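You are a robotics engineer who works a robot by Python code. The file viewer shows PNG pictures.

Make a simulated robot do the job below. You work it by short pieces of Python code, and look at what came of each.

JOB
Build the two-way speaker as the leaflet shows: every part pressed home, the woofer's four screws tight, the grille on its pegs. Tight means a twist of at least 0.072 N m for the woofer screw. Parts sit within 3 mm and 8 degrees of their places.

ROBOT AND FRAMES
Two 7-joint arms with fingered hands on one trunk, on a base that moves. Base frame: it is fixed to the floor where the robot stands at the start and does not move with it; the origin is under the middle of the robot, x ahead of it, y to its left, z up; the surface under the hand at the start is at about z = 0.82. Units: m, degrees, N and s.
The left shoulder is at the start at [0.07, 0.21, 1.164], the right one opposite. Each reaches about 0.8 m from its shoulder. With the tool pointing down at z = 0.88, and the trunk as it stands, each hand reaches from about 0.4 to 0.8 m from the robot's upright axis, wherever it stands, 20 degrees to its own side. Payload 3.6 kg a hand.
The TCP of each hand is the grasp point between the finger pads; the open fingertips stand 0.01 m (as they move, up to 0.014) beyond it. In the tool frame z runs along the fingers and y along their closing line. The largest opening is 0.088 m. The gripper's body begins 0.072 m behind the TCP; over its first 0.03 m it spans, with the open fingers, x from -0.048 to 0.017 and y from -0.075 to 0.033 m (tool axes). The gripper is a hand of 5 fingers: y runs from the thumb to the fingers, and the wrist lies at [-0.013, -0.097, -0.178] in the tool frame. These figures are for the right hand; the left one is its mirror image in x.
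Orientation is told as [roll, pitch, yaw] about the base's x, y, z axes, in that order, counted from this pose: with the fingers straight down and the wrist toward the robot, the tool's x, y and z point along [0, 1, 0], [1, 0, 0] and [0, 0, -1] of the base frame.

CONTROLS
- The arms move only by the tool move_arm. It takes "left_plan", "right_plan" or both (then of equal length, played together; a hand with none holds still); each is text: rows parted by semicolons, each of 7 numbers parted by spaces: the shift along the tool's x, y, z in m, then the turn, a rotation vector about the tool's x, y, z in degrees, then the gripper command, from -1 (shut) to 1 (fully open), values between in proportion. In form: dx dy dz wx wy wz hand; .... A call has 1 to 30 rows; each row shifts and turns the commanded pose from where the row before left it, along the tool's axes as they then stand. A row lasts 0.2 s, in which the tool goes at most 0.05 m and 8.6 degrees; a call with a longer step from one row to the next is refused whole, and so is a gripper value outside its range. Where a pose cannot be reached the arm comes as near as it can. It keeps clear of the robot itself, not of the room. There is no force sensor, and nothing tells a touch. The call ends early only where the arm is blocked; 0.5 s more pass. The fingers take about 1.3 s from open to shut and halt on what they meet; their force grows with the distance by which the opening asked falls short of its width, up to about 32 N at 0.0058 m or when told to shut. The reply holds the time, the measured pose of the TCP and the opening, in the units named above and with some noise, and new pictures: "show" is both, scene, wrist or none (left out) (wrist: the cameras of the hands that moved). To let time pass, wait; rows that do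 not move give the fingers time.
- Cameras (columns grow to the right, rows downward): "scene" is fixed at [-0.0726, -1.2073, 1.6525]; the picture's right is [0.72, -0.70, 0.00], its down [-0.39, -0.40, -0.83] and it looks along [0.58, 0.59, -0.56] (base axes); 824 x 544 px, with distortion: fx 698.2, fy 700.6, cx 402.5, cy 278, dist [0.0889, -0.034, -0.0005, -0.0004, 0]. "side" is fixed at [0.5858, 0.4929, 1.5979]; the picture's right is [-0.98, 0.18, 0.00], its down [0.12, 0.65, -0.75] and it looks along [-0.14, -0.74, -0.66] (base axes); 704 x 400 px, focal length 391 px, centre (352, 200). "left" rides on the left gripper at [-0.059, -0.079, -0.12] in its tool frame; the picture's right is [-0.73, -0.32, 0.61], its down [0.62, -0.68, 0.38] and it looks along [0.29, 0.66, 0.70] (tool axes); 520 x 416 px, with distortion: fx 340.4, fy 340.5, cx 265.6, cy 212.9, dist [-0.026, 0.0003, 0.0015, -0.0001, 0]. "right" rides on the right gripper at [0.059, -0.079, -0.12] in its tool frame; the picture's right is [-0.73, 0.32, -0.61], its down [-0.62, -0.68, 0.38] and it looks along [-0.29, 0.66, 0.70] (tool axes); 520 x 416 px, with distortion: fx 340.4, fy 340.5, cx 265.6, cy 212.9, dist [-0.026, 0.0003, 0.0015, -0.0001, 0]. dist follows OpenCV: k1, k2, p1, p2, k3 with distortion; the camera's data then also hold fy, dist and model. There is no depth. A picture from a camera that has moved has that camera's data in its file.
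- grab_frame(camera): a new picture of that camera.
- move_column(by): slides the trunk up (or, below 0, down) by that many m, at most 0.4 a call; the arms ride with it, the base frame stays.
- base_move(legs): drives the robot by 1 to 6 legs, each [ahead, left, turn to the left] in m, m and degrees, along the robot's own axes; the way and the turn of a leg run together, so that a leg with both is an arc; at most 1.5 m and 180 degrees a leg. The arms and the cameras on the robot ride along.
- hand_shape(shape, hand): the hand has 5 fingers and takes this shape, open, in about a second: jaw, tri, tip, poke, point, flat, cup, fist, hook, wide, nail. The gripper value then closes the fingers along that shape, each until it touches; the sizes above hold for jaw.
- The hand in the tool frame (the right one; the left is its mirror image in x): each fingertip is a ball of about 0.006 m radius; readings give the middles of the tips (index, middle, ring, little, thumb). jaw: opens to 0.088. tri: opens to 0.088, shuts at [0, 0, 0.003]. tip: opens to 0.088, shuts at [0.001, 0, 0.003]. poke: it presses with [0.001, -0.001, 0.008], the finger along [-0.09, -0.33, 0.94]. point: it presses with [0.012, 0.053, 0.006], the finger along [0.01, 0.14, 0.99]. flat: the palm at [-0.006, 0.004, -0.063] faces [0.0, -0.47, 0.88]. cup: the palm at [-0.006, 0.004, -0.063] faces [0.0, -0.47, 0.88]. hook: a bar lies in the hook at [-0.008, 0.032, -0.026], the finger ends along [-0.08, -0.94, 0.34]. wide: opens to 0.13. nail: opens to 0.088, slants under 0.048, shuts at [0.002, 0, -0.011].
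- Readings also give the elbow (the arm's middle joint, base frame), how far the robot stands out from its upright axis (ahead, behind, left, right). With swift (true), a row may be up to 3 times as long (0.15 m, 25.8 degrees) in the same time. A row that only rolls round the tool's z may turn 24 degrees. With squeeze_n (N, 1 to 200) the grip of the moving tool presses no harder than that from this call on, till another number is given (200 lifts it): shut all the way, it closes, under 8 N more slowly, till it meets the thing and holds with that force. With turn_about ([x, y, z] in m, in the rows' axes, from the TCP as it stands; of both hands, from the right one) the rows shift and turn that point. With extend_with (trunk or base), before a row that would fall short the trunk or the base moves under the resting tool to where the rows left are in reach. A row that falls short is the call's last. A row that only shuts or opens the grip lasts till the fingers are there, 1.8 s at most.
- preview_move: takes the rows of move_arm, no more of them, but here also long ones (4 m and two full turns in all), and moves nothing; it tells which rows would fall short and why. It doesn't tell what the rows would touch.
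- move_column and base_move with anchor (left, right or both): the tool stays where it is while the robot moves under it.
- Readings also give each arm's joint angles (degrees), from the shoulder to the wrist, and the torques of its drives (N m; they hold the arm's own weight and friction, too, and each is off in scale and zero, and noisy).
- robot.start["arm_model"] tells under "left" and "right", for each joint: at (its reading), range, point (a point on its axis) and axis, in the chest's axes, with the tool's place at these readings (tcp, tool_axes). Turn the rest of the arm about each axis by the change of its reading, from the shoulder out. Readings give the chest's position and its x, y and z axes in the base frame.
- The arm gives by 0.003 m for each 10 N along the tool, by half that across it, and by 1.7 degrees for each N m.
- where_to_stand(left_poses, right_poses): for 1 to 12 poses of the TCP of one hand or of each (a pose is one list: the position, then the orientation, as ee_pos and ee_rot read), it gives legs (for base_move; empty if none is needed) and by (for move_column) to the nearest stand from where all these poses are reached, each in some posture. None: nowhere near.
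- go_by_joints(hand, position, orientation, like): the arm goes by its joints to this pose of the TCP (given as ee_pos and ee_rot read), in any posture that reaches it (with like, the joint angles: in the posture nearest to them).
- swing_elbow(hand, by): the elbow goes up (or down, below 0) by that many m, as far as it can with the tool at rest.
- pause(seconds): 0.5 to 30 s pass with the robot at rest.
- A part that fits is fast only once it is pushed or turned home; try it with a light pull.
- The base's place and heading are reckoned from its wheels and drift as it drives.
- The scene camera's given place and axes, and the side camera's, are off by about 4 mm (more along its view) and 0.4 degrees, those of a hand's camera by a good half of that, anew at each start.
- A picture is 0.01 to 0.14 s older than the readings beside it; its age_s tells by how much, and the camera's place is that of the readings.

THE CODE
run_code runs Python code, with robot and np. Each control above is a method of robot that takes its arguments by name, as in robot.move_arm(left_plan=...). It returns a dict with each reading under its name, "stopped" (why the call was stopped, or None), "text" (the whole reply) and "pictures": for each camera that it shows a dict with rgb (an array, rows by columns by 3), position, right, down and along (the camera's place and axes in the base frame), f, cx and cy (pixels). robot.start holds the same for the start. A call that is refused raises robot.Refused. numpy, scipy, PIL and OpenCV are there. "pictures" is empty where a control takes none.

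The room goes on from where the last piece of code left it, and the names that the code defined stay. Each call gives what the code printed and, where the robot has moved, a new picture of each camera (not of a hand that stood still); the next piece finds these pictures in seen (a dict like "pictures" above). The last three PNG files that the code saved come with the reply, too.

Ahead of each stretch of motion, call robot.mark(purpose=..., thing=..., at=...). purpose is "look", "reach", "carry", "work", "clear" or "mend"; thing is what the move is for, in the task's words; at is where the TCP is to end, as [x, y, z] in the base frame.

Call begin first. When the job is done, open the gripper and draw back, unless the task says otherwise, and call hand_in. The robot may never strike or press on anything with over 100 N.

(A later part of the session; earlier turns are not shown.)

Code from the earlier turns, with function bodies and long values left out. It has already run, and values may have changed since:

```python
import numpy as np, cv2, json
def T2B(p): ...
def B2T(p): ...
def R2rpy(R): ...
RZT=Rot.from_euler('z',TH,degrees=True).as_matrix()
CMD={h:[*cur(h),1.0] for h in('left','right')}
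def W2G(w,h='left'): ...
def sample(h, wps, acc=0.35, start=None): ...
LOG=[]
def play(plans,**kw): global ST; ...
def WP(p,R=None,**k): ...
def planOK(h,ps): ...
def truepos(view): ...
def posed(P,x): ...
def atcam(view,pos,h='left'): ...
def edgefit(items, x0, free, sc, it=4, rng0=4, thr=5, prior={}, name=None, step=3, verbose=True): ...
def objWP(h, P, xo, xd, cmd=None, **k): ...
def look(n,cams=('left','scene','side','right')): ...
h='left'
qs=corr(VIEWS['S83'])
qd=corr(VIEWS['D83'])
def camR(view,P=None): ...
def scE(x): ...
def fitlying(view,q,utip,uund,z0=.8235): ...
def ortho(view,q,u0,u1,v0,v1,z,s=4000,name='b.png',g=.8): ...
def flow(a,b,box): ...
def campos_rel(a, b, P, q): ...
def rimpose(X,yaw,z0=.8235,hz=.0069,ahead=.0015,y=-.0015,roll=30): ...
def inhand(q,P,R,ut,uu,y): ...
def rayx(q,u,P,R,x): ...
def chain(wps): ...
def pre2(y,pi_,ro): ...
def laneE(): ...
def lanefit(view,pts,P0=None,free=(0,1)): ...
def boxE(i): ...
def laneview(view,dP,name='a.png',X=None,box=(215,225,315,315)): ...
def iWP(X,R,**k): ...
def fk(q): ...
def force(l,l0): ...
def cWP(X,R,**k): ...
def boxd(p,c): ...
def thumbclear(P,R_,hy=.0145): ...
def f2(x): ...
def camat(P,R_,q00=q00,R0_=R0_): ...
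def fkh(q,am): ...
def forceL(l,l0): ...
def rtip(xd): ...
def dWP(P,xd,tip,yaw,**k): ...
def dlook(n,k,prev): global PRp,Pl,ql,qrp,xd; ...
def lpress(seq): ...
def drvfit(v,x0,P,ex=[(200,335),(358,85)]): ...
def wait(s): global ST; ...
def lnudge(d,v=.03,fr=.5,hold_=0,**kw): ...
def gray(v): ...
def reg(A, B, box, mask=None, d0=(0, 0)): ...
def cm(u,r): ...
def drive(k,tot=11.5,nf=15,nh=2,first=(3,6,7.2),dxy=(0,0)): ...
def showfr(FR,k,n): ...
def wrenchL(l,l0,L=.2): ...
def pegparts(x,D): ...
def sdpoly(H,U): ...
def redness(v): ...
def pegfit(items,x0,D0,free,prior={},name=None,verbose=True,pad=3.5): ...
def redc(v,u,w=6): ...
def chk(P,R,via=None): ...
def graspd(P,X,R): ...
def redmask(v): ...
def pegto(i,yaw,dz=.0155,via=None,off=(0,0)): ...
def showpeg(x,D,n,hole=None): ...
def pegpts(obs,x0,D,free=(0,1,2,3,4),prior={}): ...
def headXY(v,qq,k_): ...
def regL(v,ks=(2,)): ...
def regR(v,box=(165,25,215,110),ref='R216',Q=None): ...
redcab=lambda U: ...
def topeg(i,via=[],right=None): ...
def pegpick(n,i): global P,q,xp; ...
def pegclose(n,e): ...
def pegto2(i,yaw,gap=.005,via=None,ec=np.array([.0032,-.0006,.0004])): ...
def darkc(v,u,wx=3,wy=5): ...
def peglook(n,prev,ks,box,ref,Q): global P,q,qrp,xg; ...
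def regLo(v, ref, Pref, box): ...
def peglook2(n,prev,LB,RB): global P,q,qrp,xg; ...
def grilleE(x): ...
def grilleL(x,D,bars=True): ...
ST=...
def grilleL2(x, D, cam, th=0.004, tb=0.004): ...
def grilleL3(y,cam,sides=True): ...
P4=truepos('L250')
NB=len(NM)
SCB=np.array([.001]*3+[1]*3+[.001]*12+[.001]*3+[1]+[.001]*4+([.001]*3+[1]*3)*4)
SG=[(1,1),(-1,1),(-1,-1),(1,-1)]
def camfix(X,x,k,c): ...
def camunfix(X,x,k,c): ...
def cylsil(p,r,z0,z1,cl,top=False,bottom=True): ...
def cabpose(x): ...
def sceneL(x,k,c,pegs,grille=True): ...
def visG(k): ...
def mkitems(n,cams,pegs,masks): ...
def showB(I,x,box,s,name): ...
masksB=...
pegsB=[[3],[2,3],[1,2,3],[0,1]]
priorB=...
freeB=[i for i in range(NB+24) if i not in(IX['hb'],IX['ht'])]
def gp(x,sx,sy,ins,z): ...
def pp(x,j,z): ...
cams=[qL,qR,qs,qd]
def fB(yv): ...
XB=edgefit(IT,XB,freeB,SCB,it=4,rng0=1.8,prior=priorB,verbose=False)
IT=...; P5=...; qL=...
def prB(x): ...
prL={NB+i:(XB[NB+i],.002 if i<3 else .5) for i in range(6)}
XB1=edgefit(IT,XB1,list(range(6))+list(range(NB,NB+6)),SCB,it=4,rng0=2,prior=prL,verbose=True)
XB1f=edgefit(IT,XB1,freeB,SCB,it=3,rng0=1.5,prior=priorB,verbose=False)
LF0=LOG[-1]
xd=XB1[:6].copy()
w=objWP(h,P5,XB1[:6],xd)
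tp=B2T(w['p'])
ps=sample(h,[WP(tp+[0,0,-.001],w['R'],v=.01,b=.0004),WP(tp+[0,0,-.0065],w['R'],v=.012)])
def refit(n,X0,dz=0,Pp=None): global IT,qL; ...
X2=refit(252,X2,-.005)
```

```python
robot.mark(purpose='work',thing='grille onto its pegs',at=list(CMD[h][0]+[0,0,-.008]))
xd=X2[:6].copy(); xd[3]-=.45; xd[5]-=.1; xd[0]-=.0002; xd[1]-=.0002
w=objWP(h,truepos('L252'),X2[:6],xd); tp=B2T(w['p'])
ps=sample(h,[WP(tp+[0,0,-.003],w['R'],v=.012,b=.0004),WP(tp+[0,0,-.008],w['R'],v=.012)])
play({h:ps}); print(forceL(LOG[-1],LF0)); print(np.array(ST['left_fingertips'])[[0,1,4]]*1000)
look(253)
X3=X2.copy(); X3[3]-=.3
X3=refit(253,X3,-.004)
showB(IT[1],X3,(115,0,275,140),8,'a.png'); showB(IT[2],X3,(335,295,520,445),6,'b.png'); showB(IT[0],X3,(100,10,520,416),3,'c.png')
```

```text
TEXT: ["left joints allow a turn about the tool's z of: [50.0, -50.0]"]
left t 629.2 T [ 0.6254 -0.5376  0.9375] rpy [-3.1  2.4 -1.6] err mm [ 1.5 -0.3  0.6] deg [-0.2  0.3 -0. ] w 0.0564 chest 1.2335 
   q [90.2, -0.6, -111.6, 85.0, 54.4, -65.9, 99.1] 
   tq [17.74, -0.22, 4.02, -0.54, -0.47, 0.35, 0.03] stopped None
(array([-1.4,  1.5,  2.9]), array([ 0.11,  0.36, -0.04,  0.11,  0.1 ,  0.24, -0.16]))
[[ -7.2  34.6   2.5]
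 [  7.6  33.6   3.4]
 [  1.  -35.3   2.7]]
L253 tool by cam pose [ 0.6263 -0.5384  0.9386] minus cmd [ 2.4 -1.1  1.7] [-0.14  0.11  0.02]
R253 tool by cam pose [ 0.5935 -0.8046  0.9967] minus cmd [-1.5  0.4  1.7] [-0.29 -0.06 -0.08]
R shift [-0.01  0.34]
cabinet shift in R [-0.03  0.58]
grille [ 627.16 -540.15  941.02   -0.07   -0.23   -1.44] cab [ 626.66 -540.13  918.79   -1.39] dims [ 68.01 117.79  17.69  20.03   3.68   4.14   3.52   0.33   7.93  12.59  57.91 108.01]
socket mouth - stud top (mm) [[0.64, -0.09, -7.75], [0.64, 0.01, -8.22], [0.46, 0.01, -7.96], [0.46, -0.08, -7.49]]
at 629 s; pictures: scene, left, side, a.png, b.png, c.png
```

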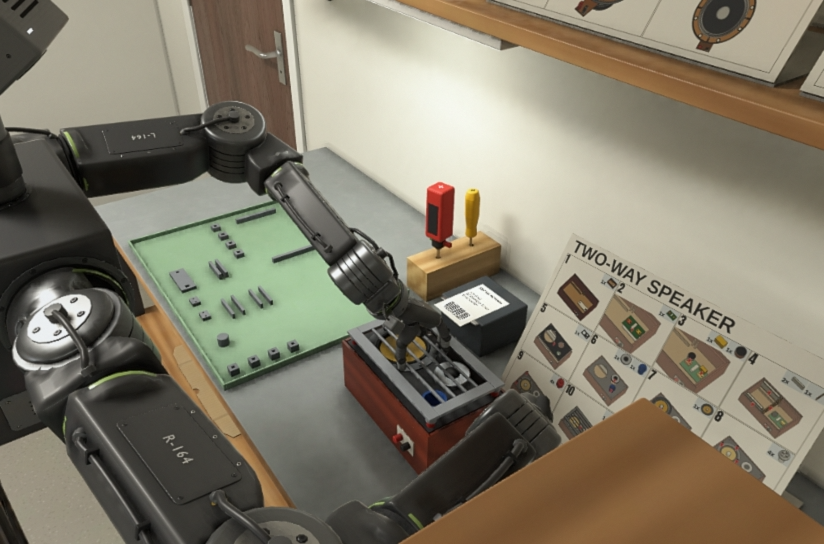

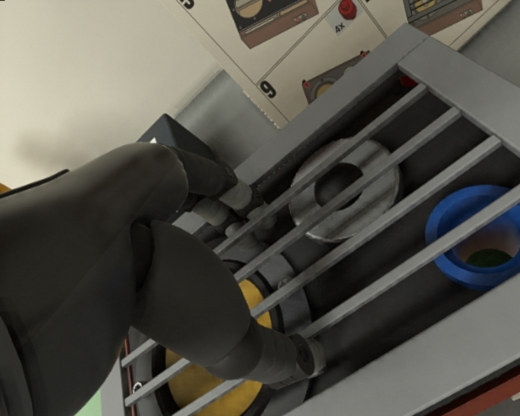

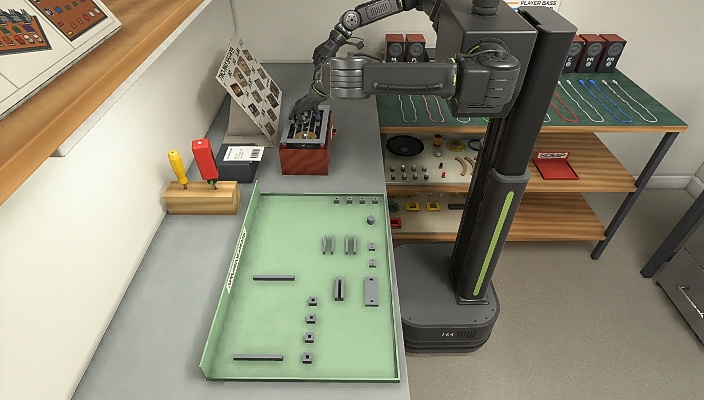

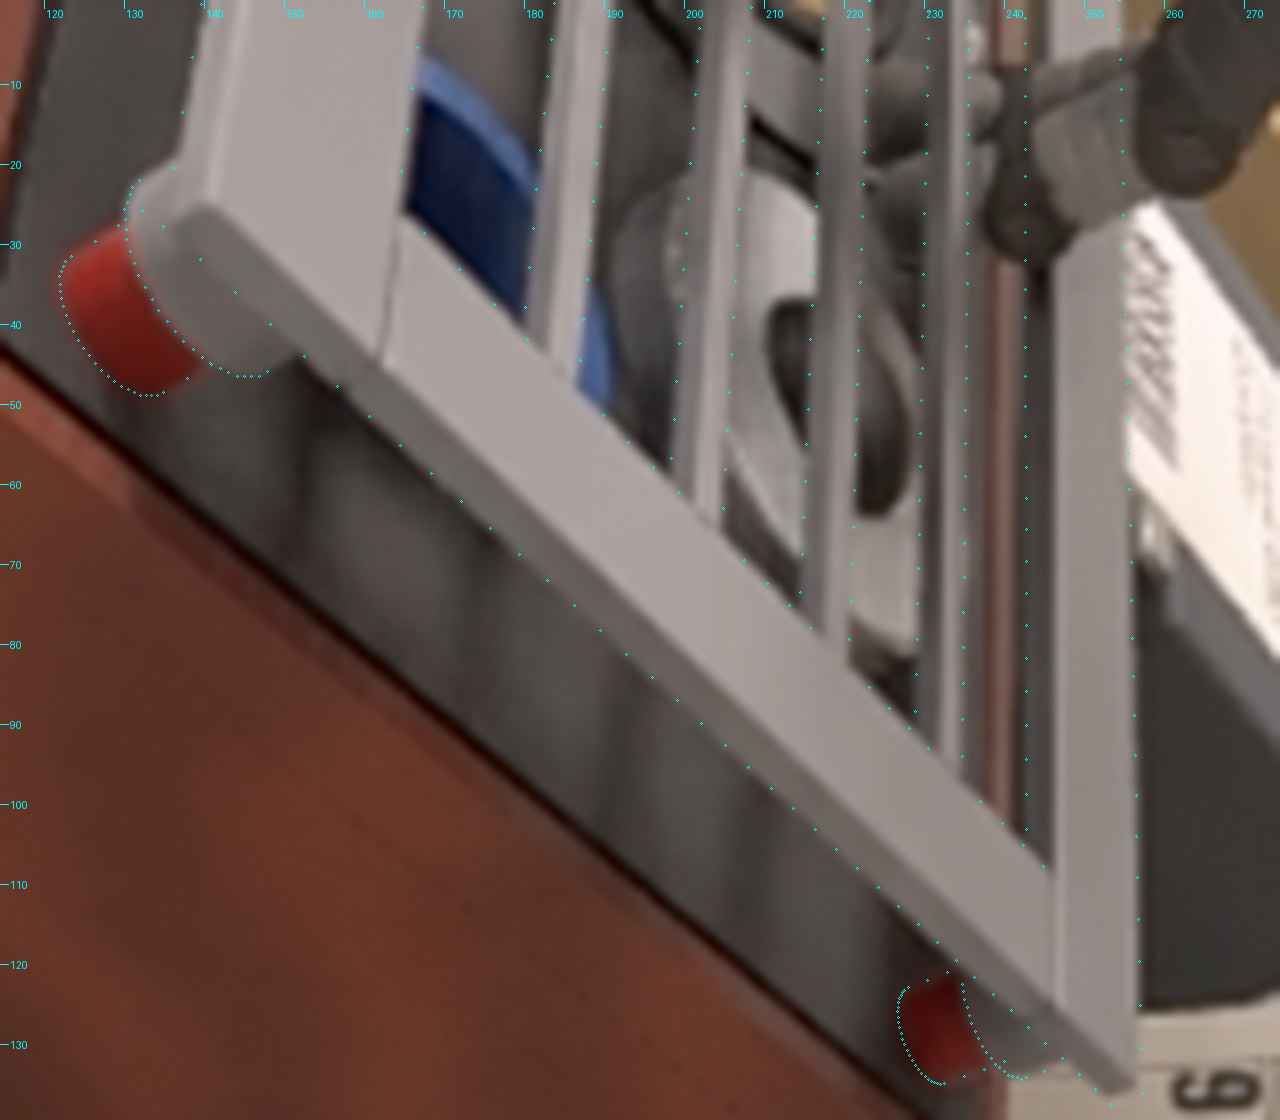

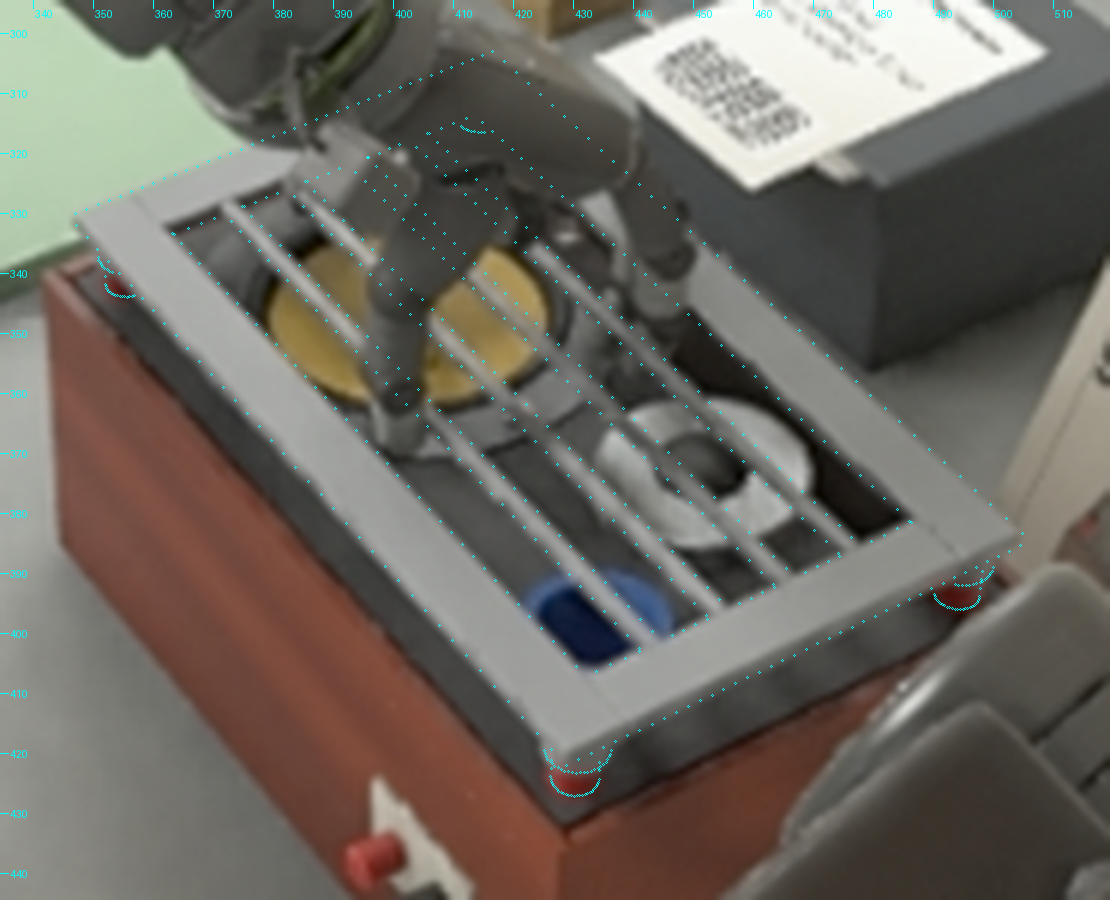

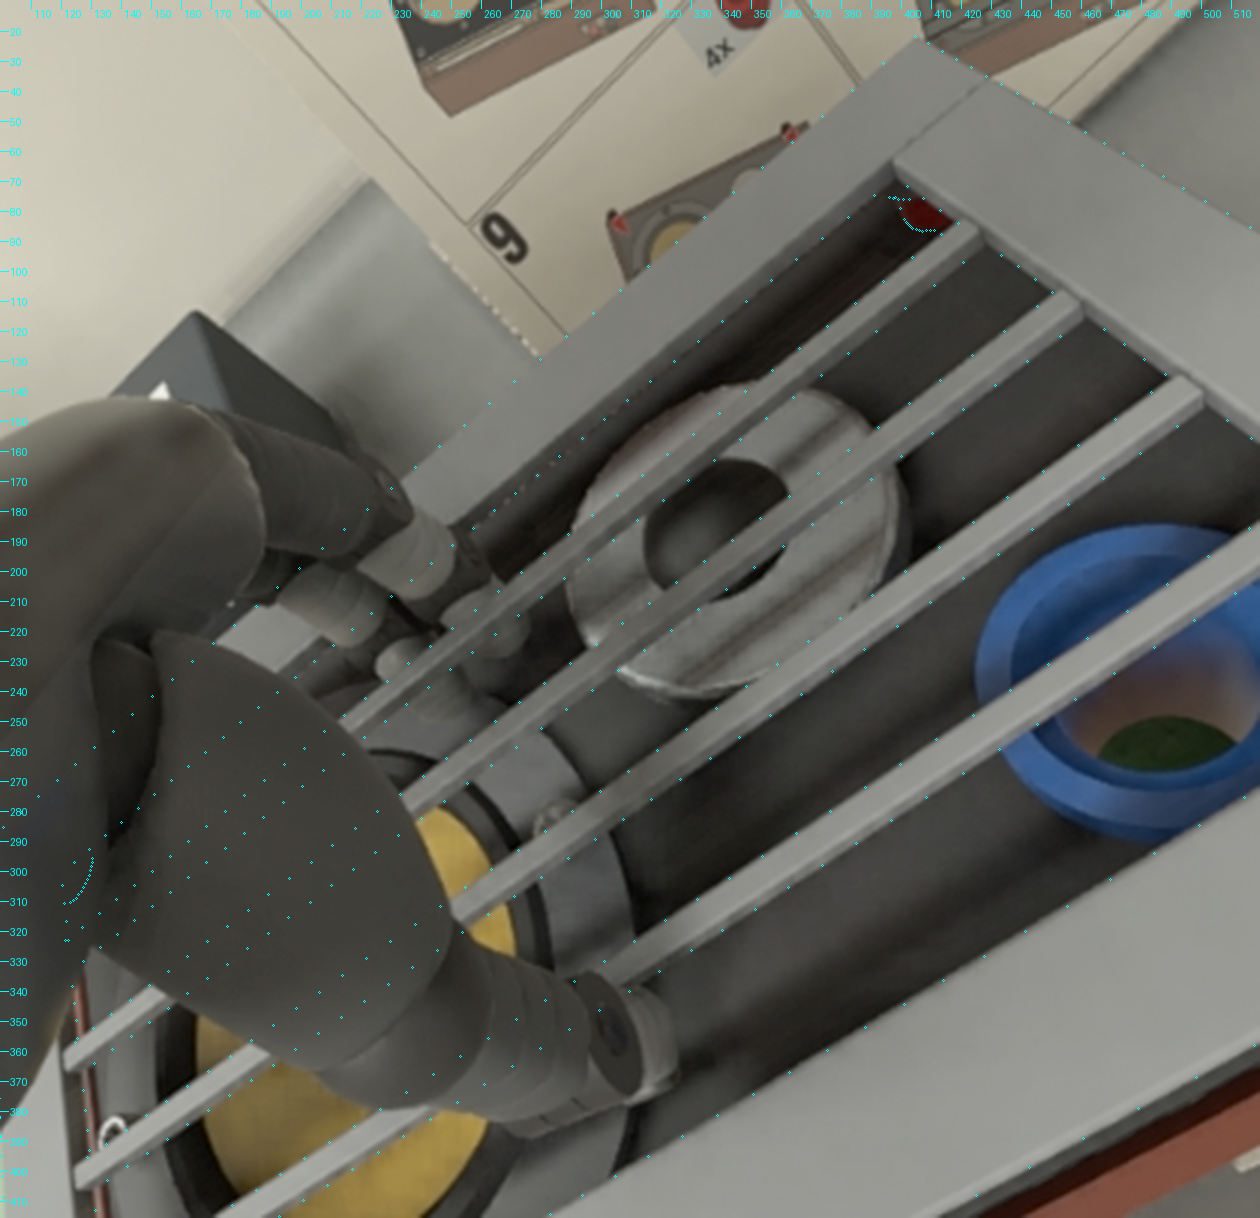

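```python
lpress([1.5,3,4.5,5.5,5.5]); print(forceL(LOG[-1],LF0)); print(np.array(ST['left_fingertips'])[[0,1,4]]*1000)
look(254)
X4=refit(254,X3,0)
showB(IT[1],X4,(115,0,275,140),8,'a.png'); showB(IT[0],X4,(100,10,520,416),3,'c.png')
```

```text
TEXT: ["left joints allow a turn about the tool's z of: [50.0, -50.0]"]
left t 630.8 T [ 0.6243 -0.5366  0.9327] rpy [-3.   2.8 -1.5] err mm [0.4 0.7 1.3] deg [-0.1  0.7  0.1] w 0.0398 chest 1.2339 
   q [89.6, -0.7, -111.7, 84.4, 54.4, -65.8, 98.9] 
   tq [16.96, 0.56, 2.92, -1.36, -0.92, -0.06, 0.07] stopped None
(array([-4.4,  1.3,  6.3]), array([-0.06,  0.08, -0.01,  0.26, -0.15,  0.01, -0.12]))
[[ -7.8  27.6   2.2]
 [  8.1  20.1   1.8]
 [ -0.9 -27.3   2.2]]
L254 tool by cam pose [ 0.6257 -0.5397  0.9332] minus cmd [ 1.8 -2.4  1.9] [-0.12  0.86  0.01]
R254 tool by cam pose [ 0.5932 -0.8049  0.997 ] minus cmd [-1.8  0.1  2. ] [-0.28 -0.09 -0.08]
R shift [-0.04  0.4 ]
cabinet shift in R [0.13 0.95]
grille [ 627.57 -538.48  941.97    0.54   -0.84   -1.53] cab [ 626.79 -540.21  918.79   -1.41] dims [ 68.01 117.79  17.69  20.03   3.68   4.14   3.52   0.33   7.93  12.59  57.91 108.01]
socket mouth - stud top (mm) [[1.18, 1.71, -5.03], [1.2, 1.97, -6.71], [0.76, 1.99, -8.77], [0.74, 1.73, -7.1]]
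at 632 s; pictures: scene, left, side, a.png, c.png
```

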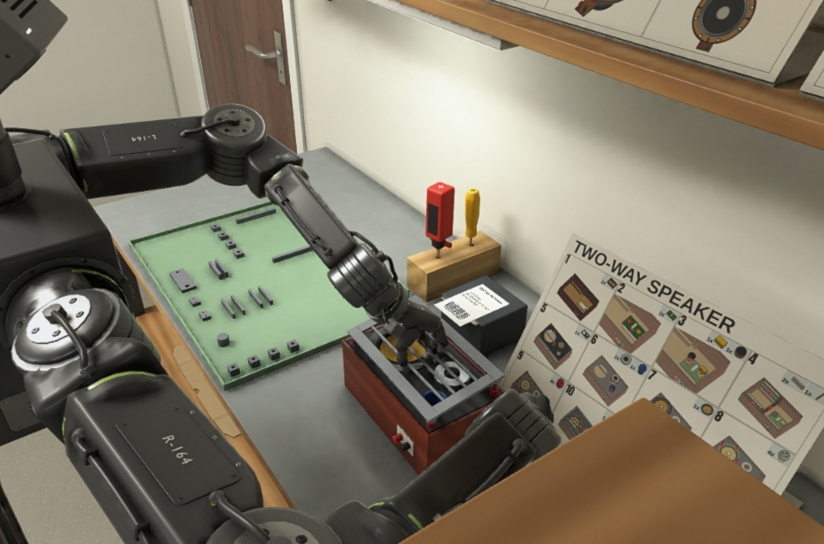

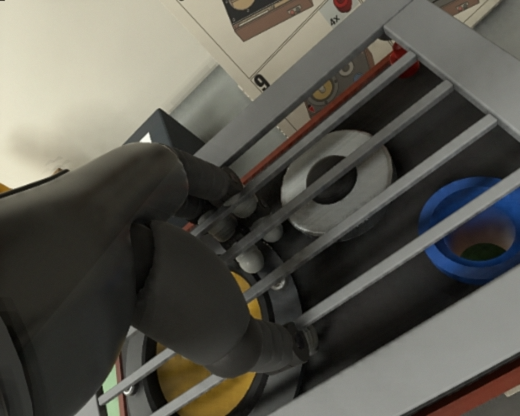

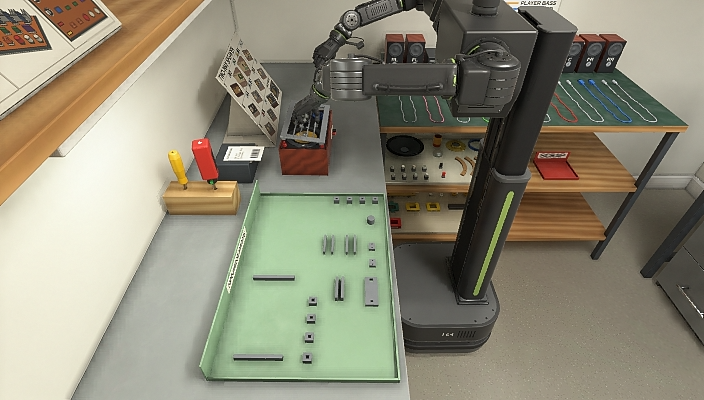

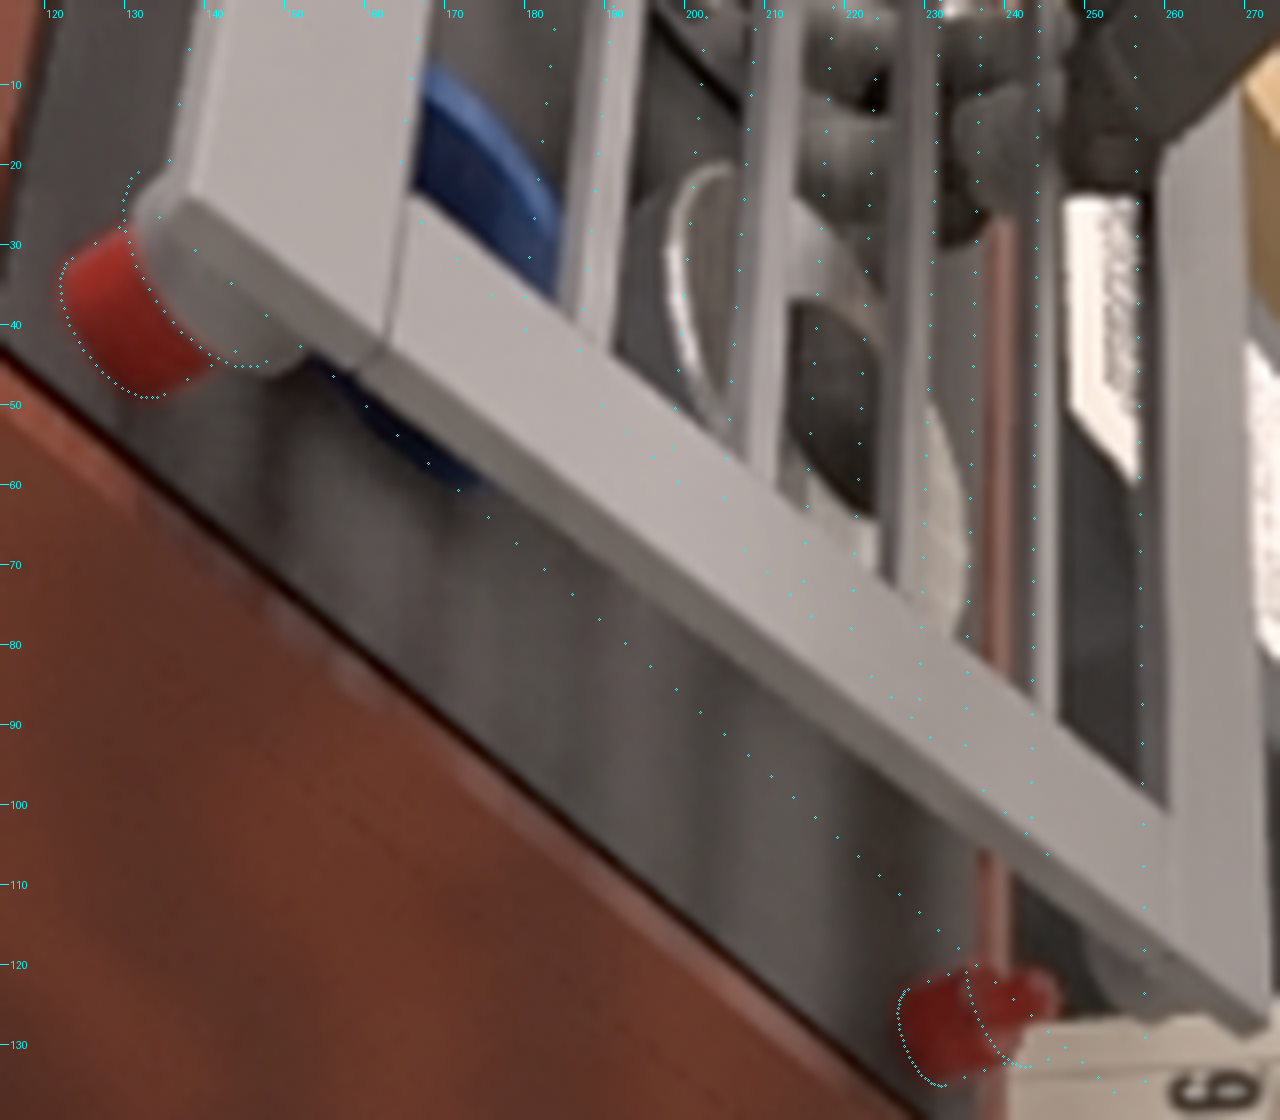

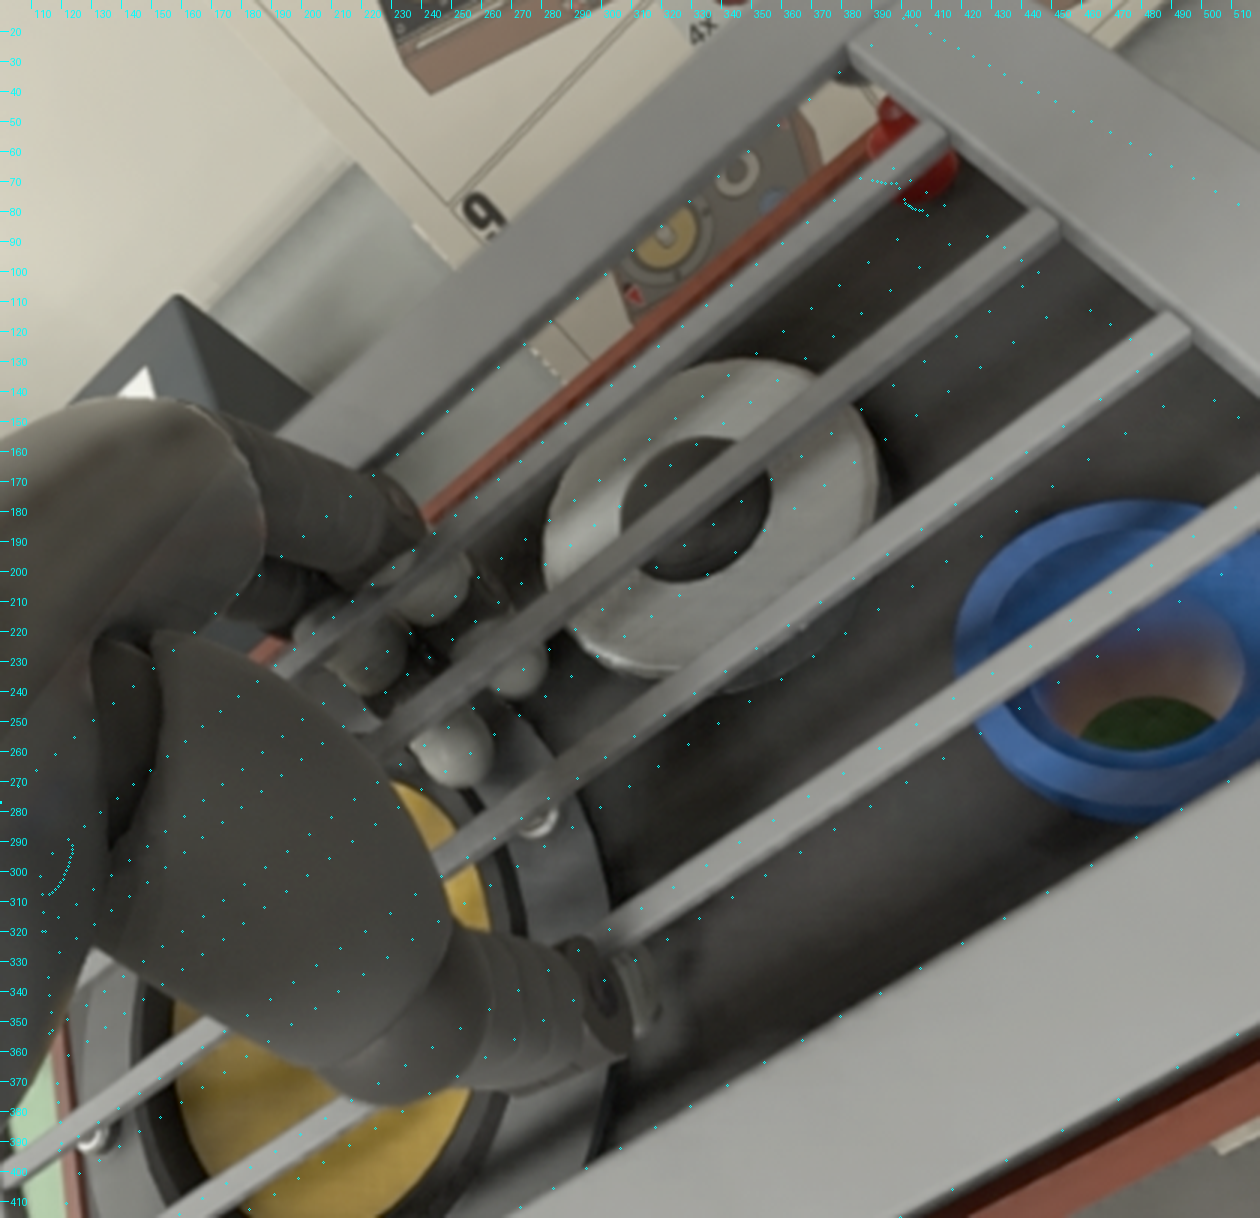

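```python
X4=X3.copy(); a_=np.radians(9.5); X4[4]=-9.5; X4[2]+=.058*np.sin(a_)+.0005; X4[0]-=.0126*np.sin(a_)+.058*(1-np.cos(a_))
masksB2=[[[(0,190),(140,138),(185,148),(240,175),(283,232),(262,272),(240,275),(260,318),(305,320),(322,345),(318,368),(230,382),(135,327),(70,416),(0,416)]],[[(215,0),(215,30),(260,30),(300,10),(300,0)]],masksB[2],masksB[3]]
P=truepos('L254'); qL=atcam('L254',P); qRr=regR('R254',box=(20,110,200,200),ref='R250',Q=cams[1])
IT=mkitems(254,[qL,qRr,qs,qd],pegsB,masksB2)
X4=edgefit(IT[1:],X4,list(range(6)),SCB,it=4,rng0=3,verbose=False); prB(X4)
X4[NB+4]-=.7
X4=edgefit(IT[:1],X4,list(range(NB,NB+6)),SCB,it=4,rng0=4,verbose=True)
X4=edgefit(IT,X4,list(range(6))+[18,19,21]+list(range(NB,NB+6)),SCB,it=3,rng0=2,prior={18:(XB[18],.001),19:(XB[19],.001),21:(XB[21],.3)},verbose=False); prB(X4)
showB(IT[1],X4,(115,0,285,140),8,'a.png'); showB(IT[2],X4,(335,295,520,445),6,'b.png'); showB(IT[3],X4,(270,92,340,156),14,'c.png')
```

```text
R shift [-0.04  0.4 ]
grille [ 626.17 -538.91  949.93    0.2    -8.49   -1.33] cab [ 626.66 -540.13  918.79   -1.39] dims [ 68.01 117.79  17.69  20.03   3.68   4.14   3.52   0.33   7.93  12.59  57.91 108.01]
socket mouth - stud top (mm) [[0.58, 1.29, 10.3], [1.85, 1.19, -6.8], [2.15, 1.18, -7.92], [0.88, 1.28, 9.18]]
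edgefit [-3.76 -0.4  -0.75  0.19 -1.82 -0.08] n 584 med 0.23 sd [0.31 0.84 0.52 0.25 0.22 0.14]
grille [ 626.19 -538.8   949.92    0.23   -8.51   -1.31] cab [ 626.75 -540.24  918.79   -1.41] dims [ 68.01 117.79  17.69  20.03   3.68   4.14   3.52   0.33   7.93  12.59  57.91 108.01]
socket mouth - stud top (mm) [[0.43, 1.56, 10.37], [1.7, 1.39, -6.76], [2.16, 1.38, -8.01], [0.89, 1.56, 9.12]]
at 632 s; pictures: a.png, b.png, c.png
```

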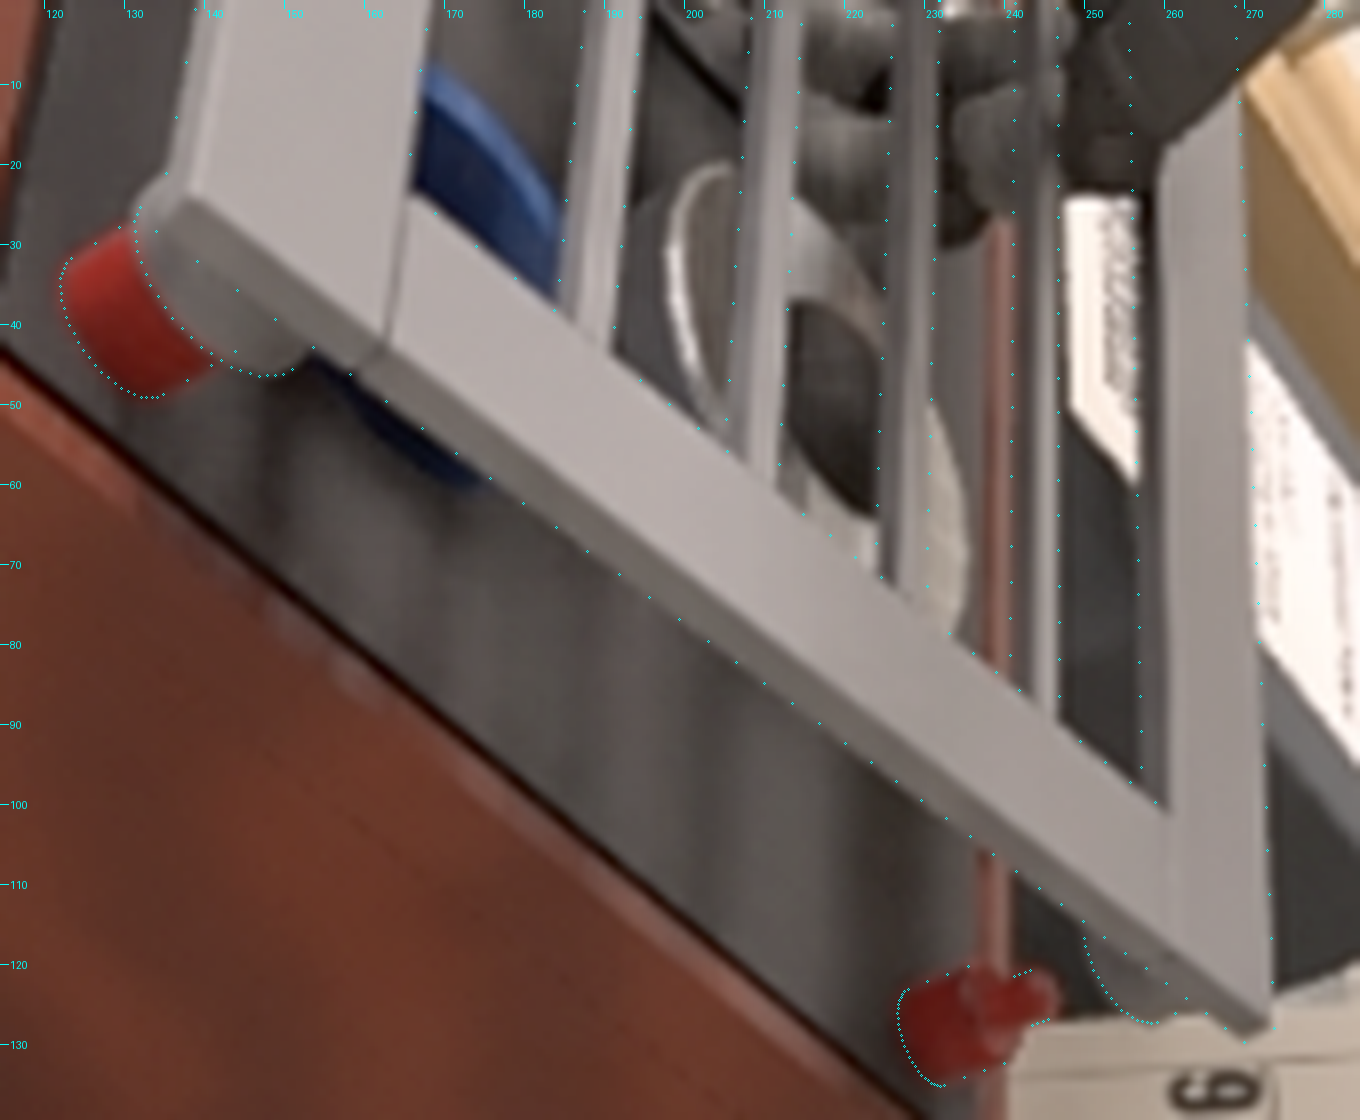

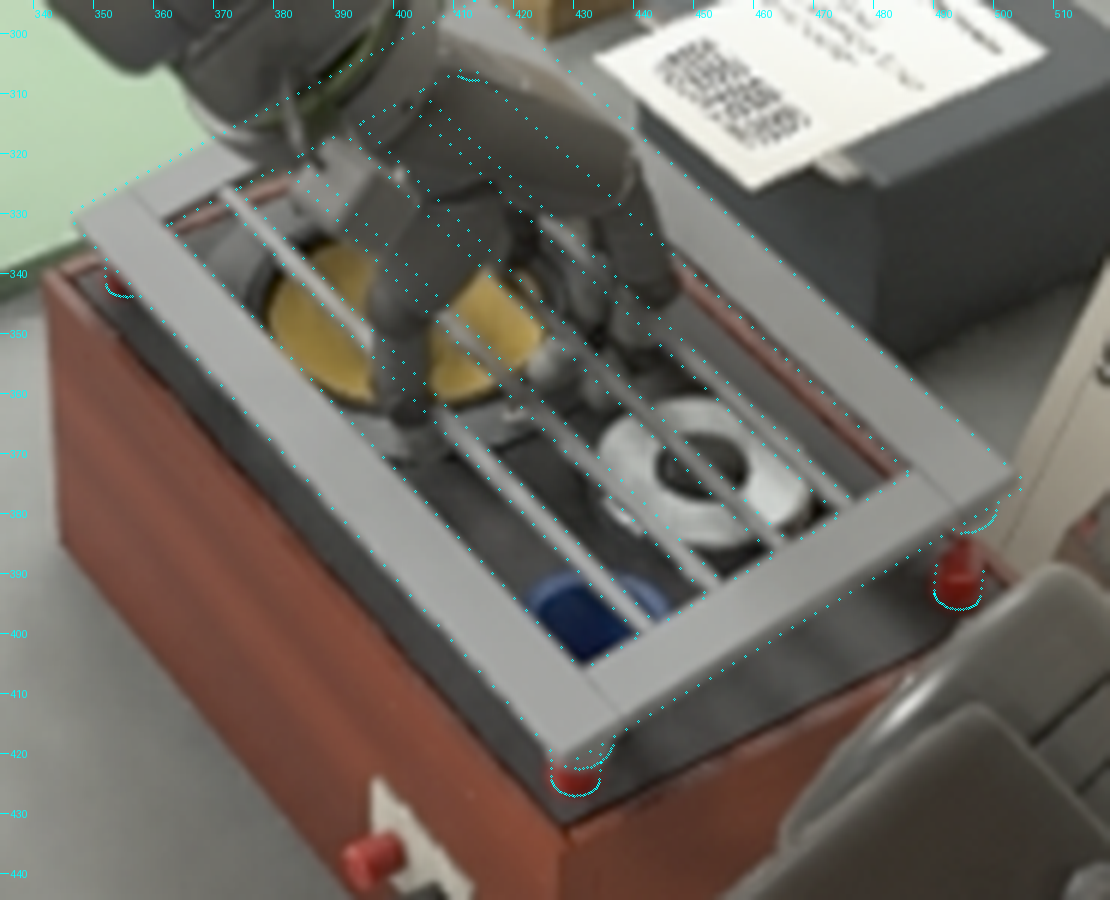

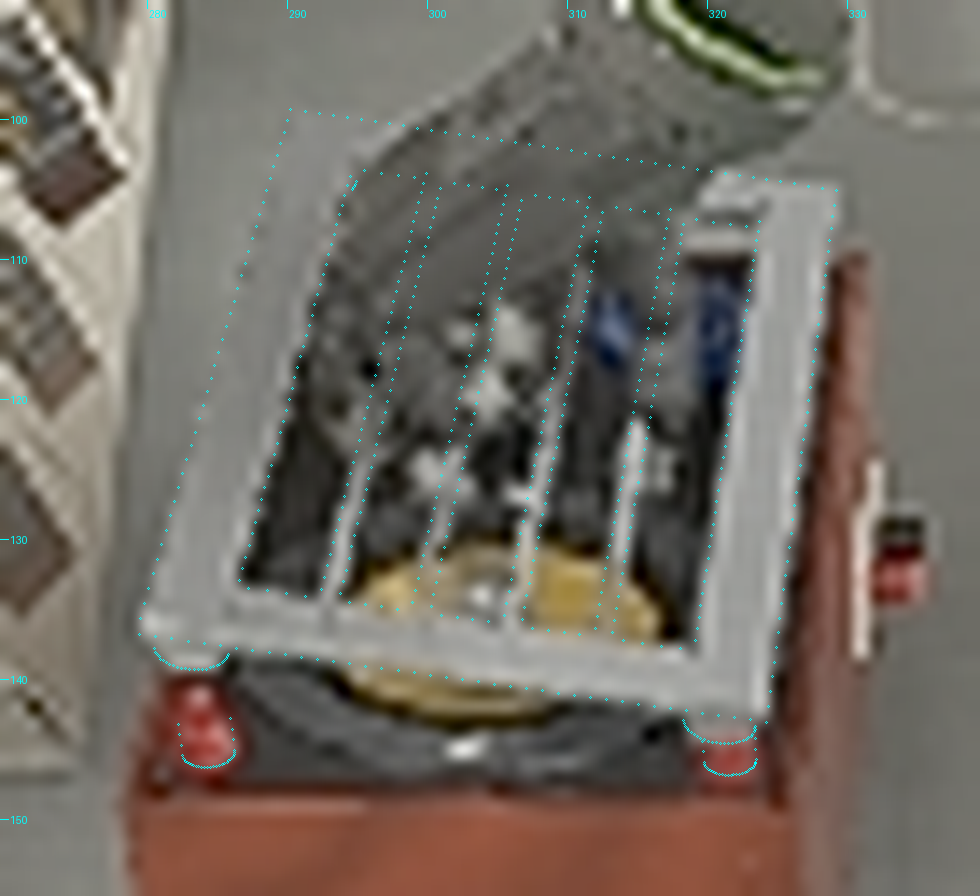

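```python
robot.mark(purpose='mend',thing='grille back onto its far pegs',at=list(CMD[h][0]+[0,0,.005]))
p0,R_,_=CMD[h]
seq=[(1,.040),(2,.044),(2.5,.048),(3,.052),(3.5,.056),(4,.060),(4.5,.064),(5,.068),(5,.068)]
play({h:[(p0+T2B([.0001*z,-.0001*z,z/1000]),R_,W2G(w_)) for z,w_ in seq]})
print(forceL(LOG[-1],LF0)); print(np.array(ST['left_fingertips'])[[0,1,4]]*1000)
look(255)
X5=refit(255,X3,0)
showB(IT[1],X5,(115,0,285,140),8,'a.png'); showB(IT[2],X5,(335,295,520,445),6,'b.png'); showB(IT[0],X5,(100,10,520,416),3,'c.png')
```

```text
TEXT: ["left joints allow a turn about the tool's z of: [50.0, -50.0]"]
left t 634.9 T [ 0.6271 -0.5366  0.9358] rpy [-3.2  2.2 -1.4] err mm [ 2.7  1.2 -0.6] deg [-0.3  0.1  0.2] w 0.0672 chest 1.2347 
   q [89.9, -0.5, -111.6, 85.0, 53.8, -66.0, 99.4] 
   tq [18.53, 0.85, 4.16, -1.27, -0.67, -0.08, 0.06] stopped None
(array([-2.3, -0.2,  1.4]), array([-0.02,  0.37,  0.15,  0.01,  0.12,  0.18, -0.1 ]))
[[ -7.7  39.3   2.5]
 [  6.9  37.8   3. ]
 [ -0.8 -40.2   2.9]]
L255 tool by cam pose [ 0.6255 -0.5393  0.935 ] minus cmd [ 1.1 -1.4 -1.3] [-0.25 -0.    0.08]
R255 tool by cam pose [ 0.5933 -0.8049  0.9969] minus cmd [-1.7  0.1  1.9] [-0.28 -0.08 -0.09]
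R shift [0.   0.27]
cabinet shift in R [0.14 0.65]
grille [ 628.23 -540.09  941.97   -0.05   -0.16   -1.66] cab [ 627.06 -540.12  918.79   -1.54] dims [ 68.01 117.79  17.69  20.03   3.68   4.14   3.52   0.33   7.93  12.59  57.91 108.01]
socket mouth - stud top (mm) [[1.42, -0.11, -6.83], [1.43, 0.13, -7.15], [0.98, 0.14, -6.98], [0.98, -0.09, -6.66]]
at 635 s; pictures: scene, left, side, a.png, b.png, c.png
```

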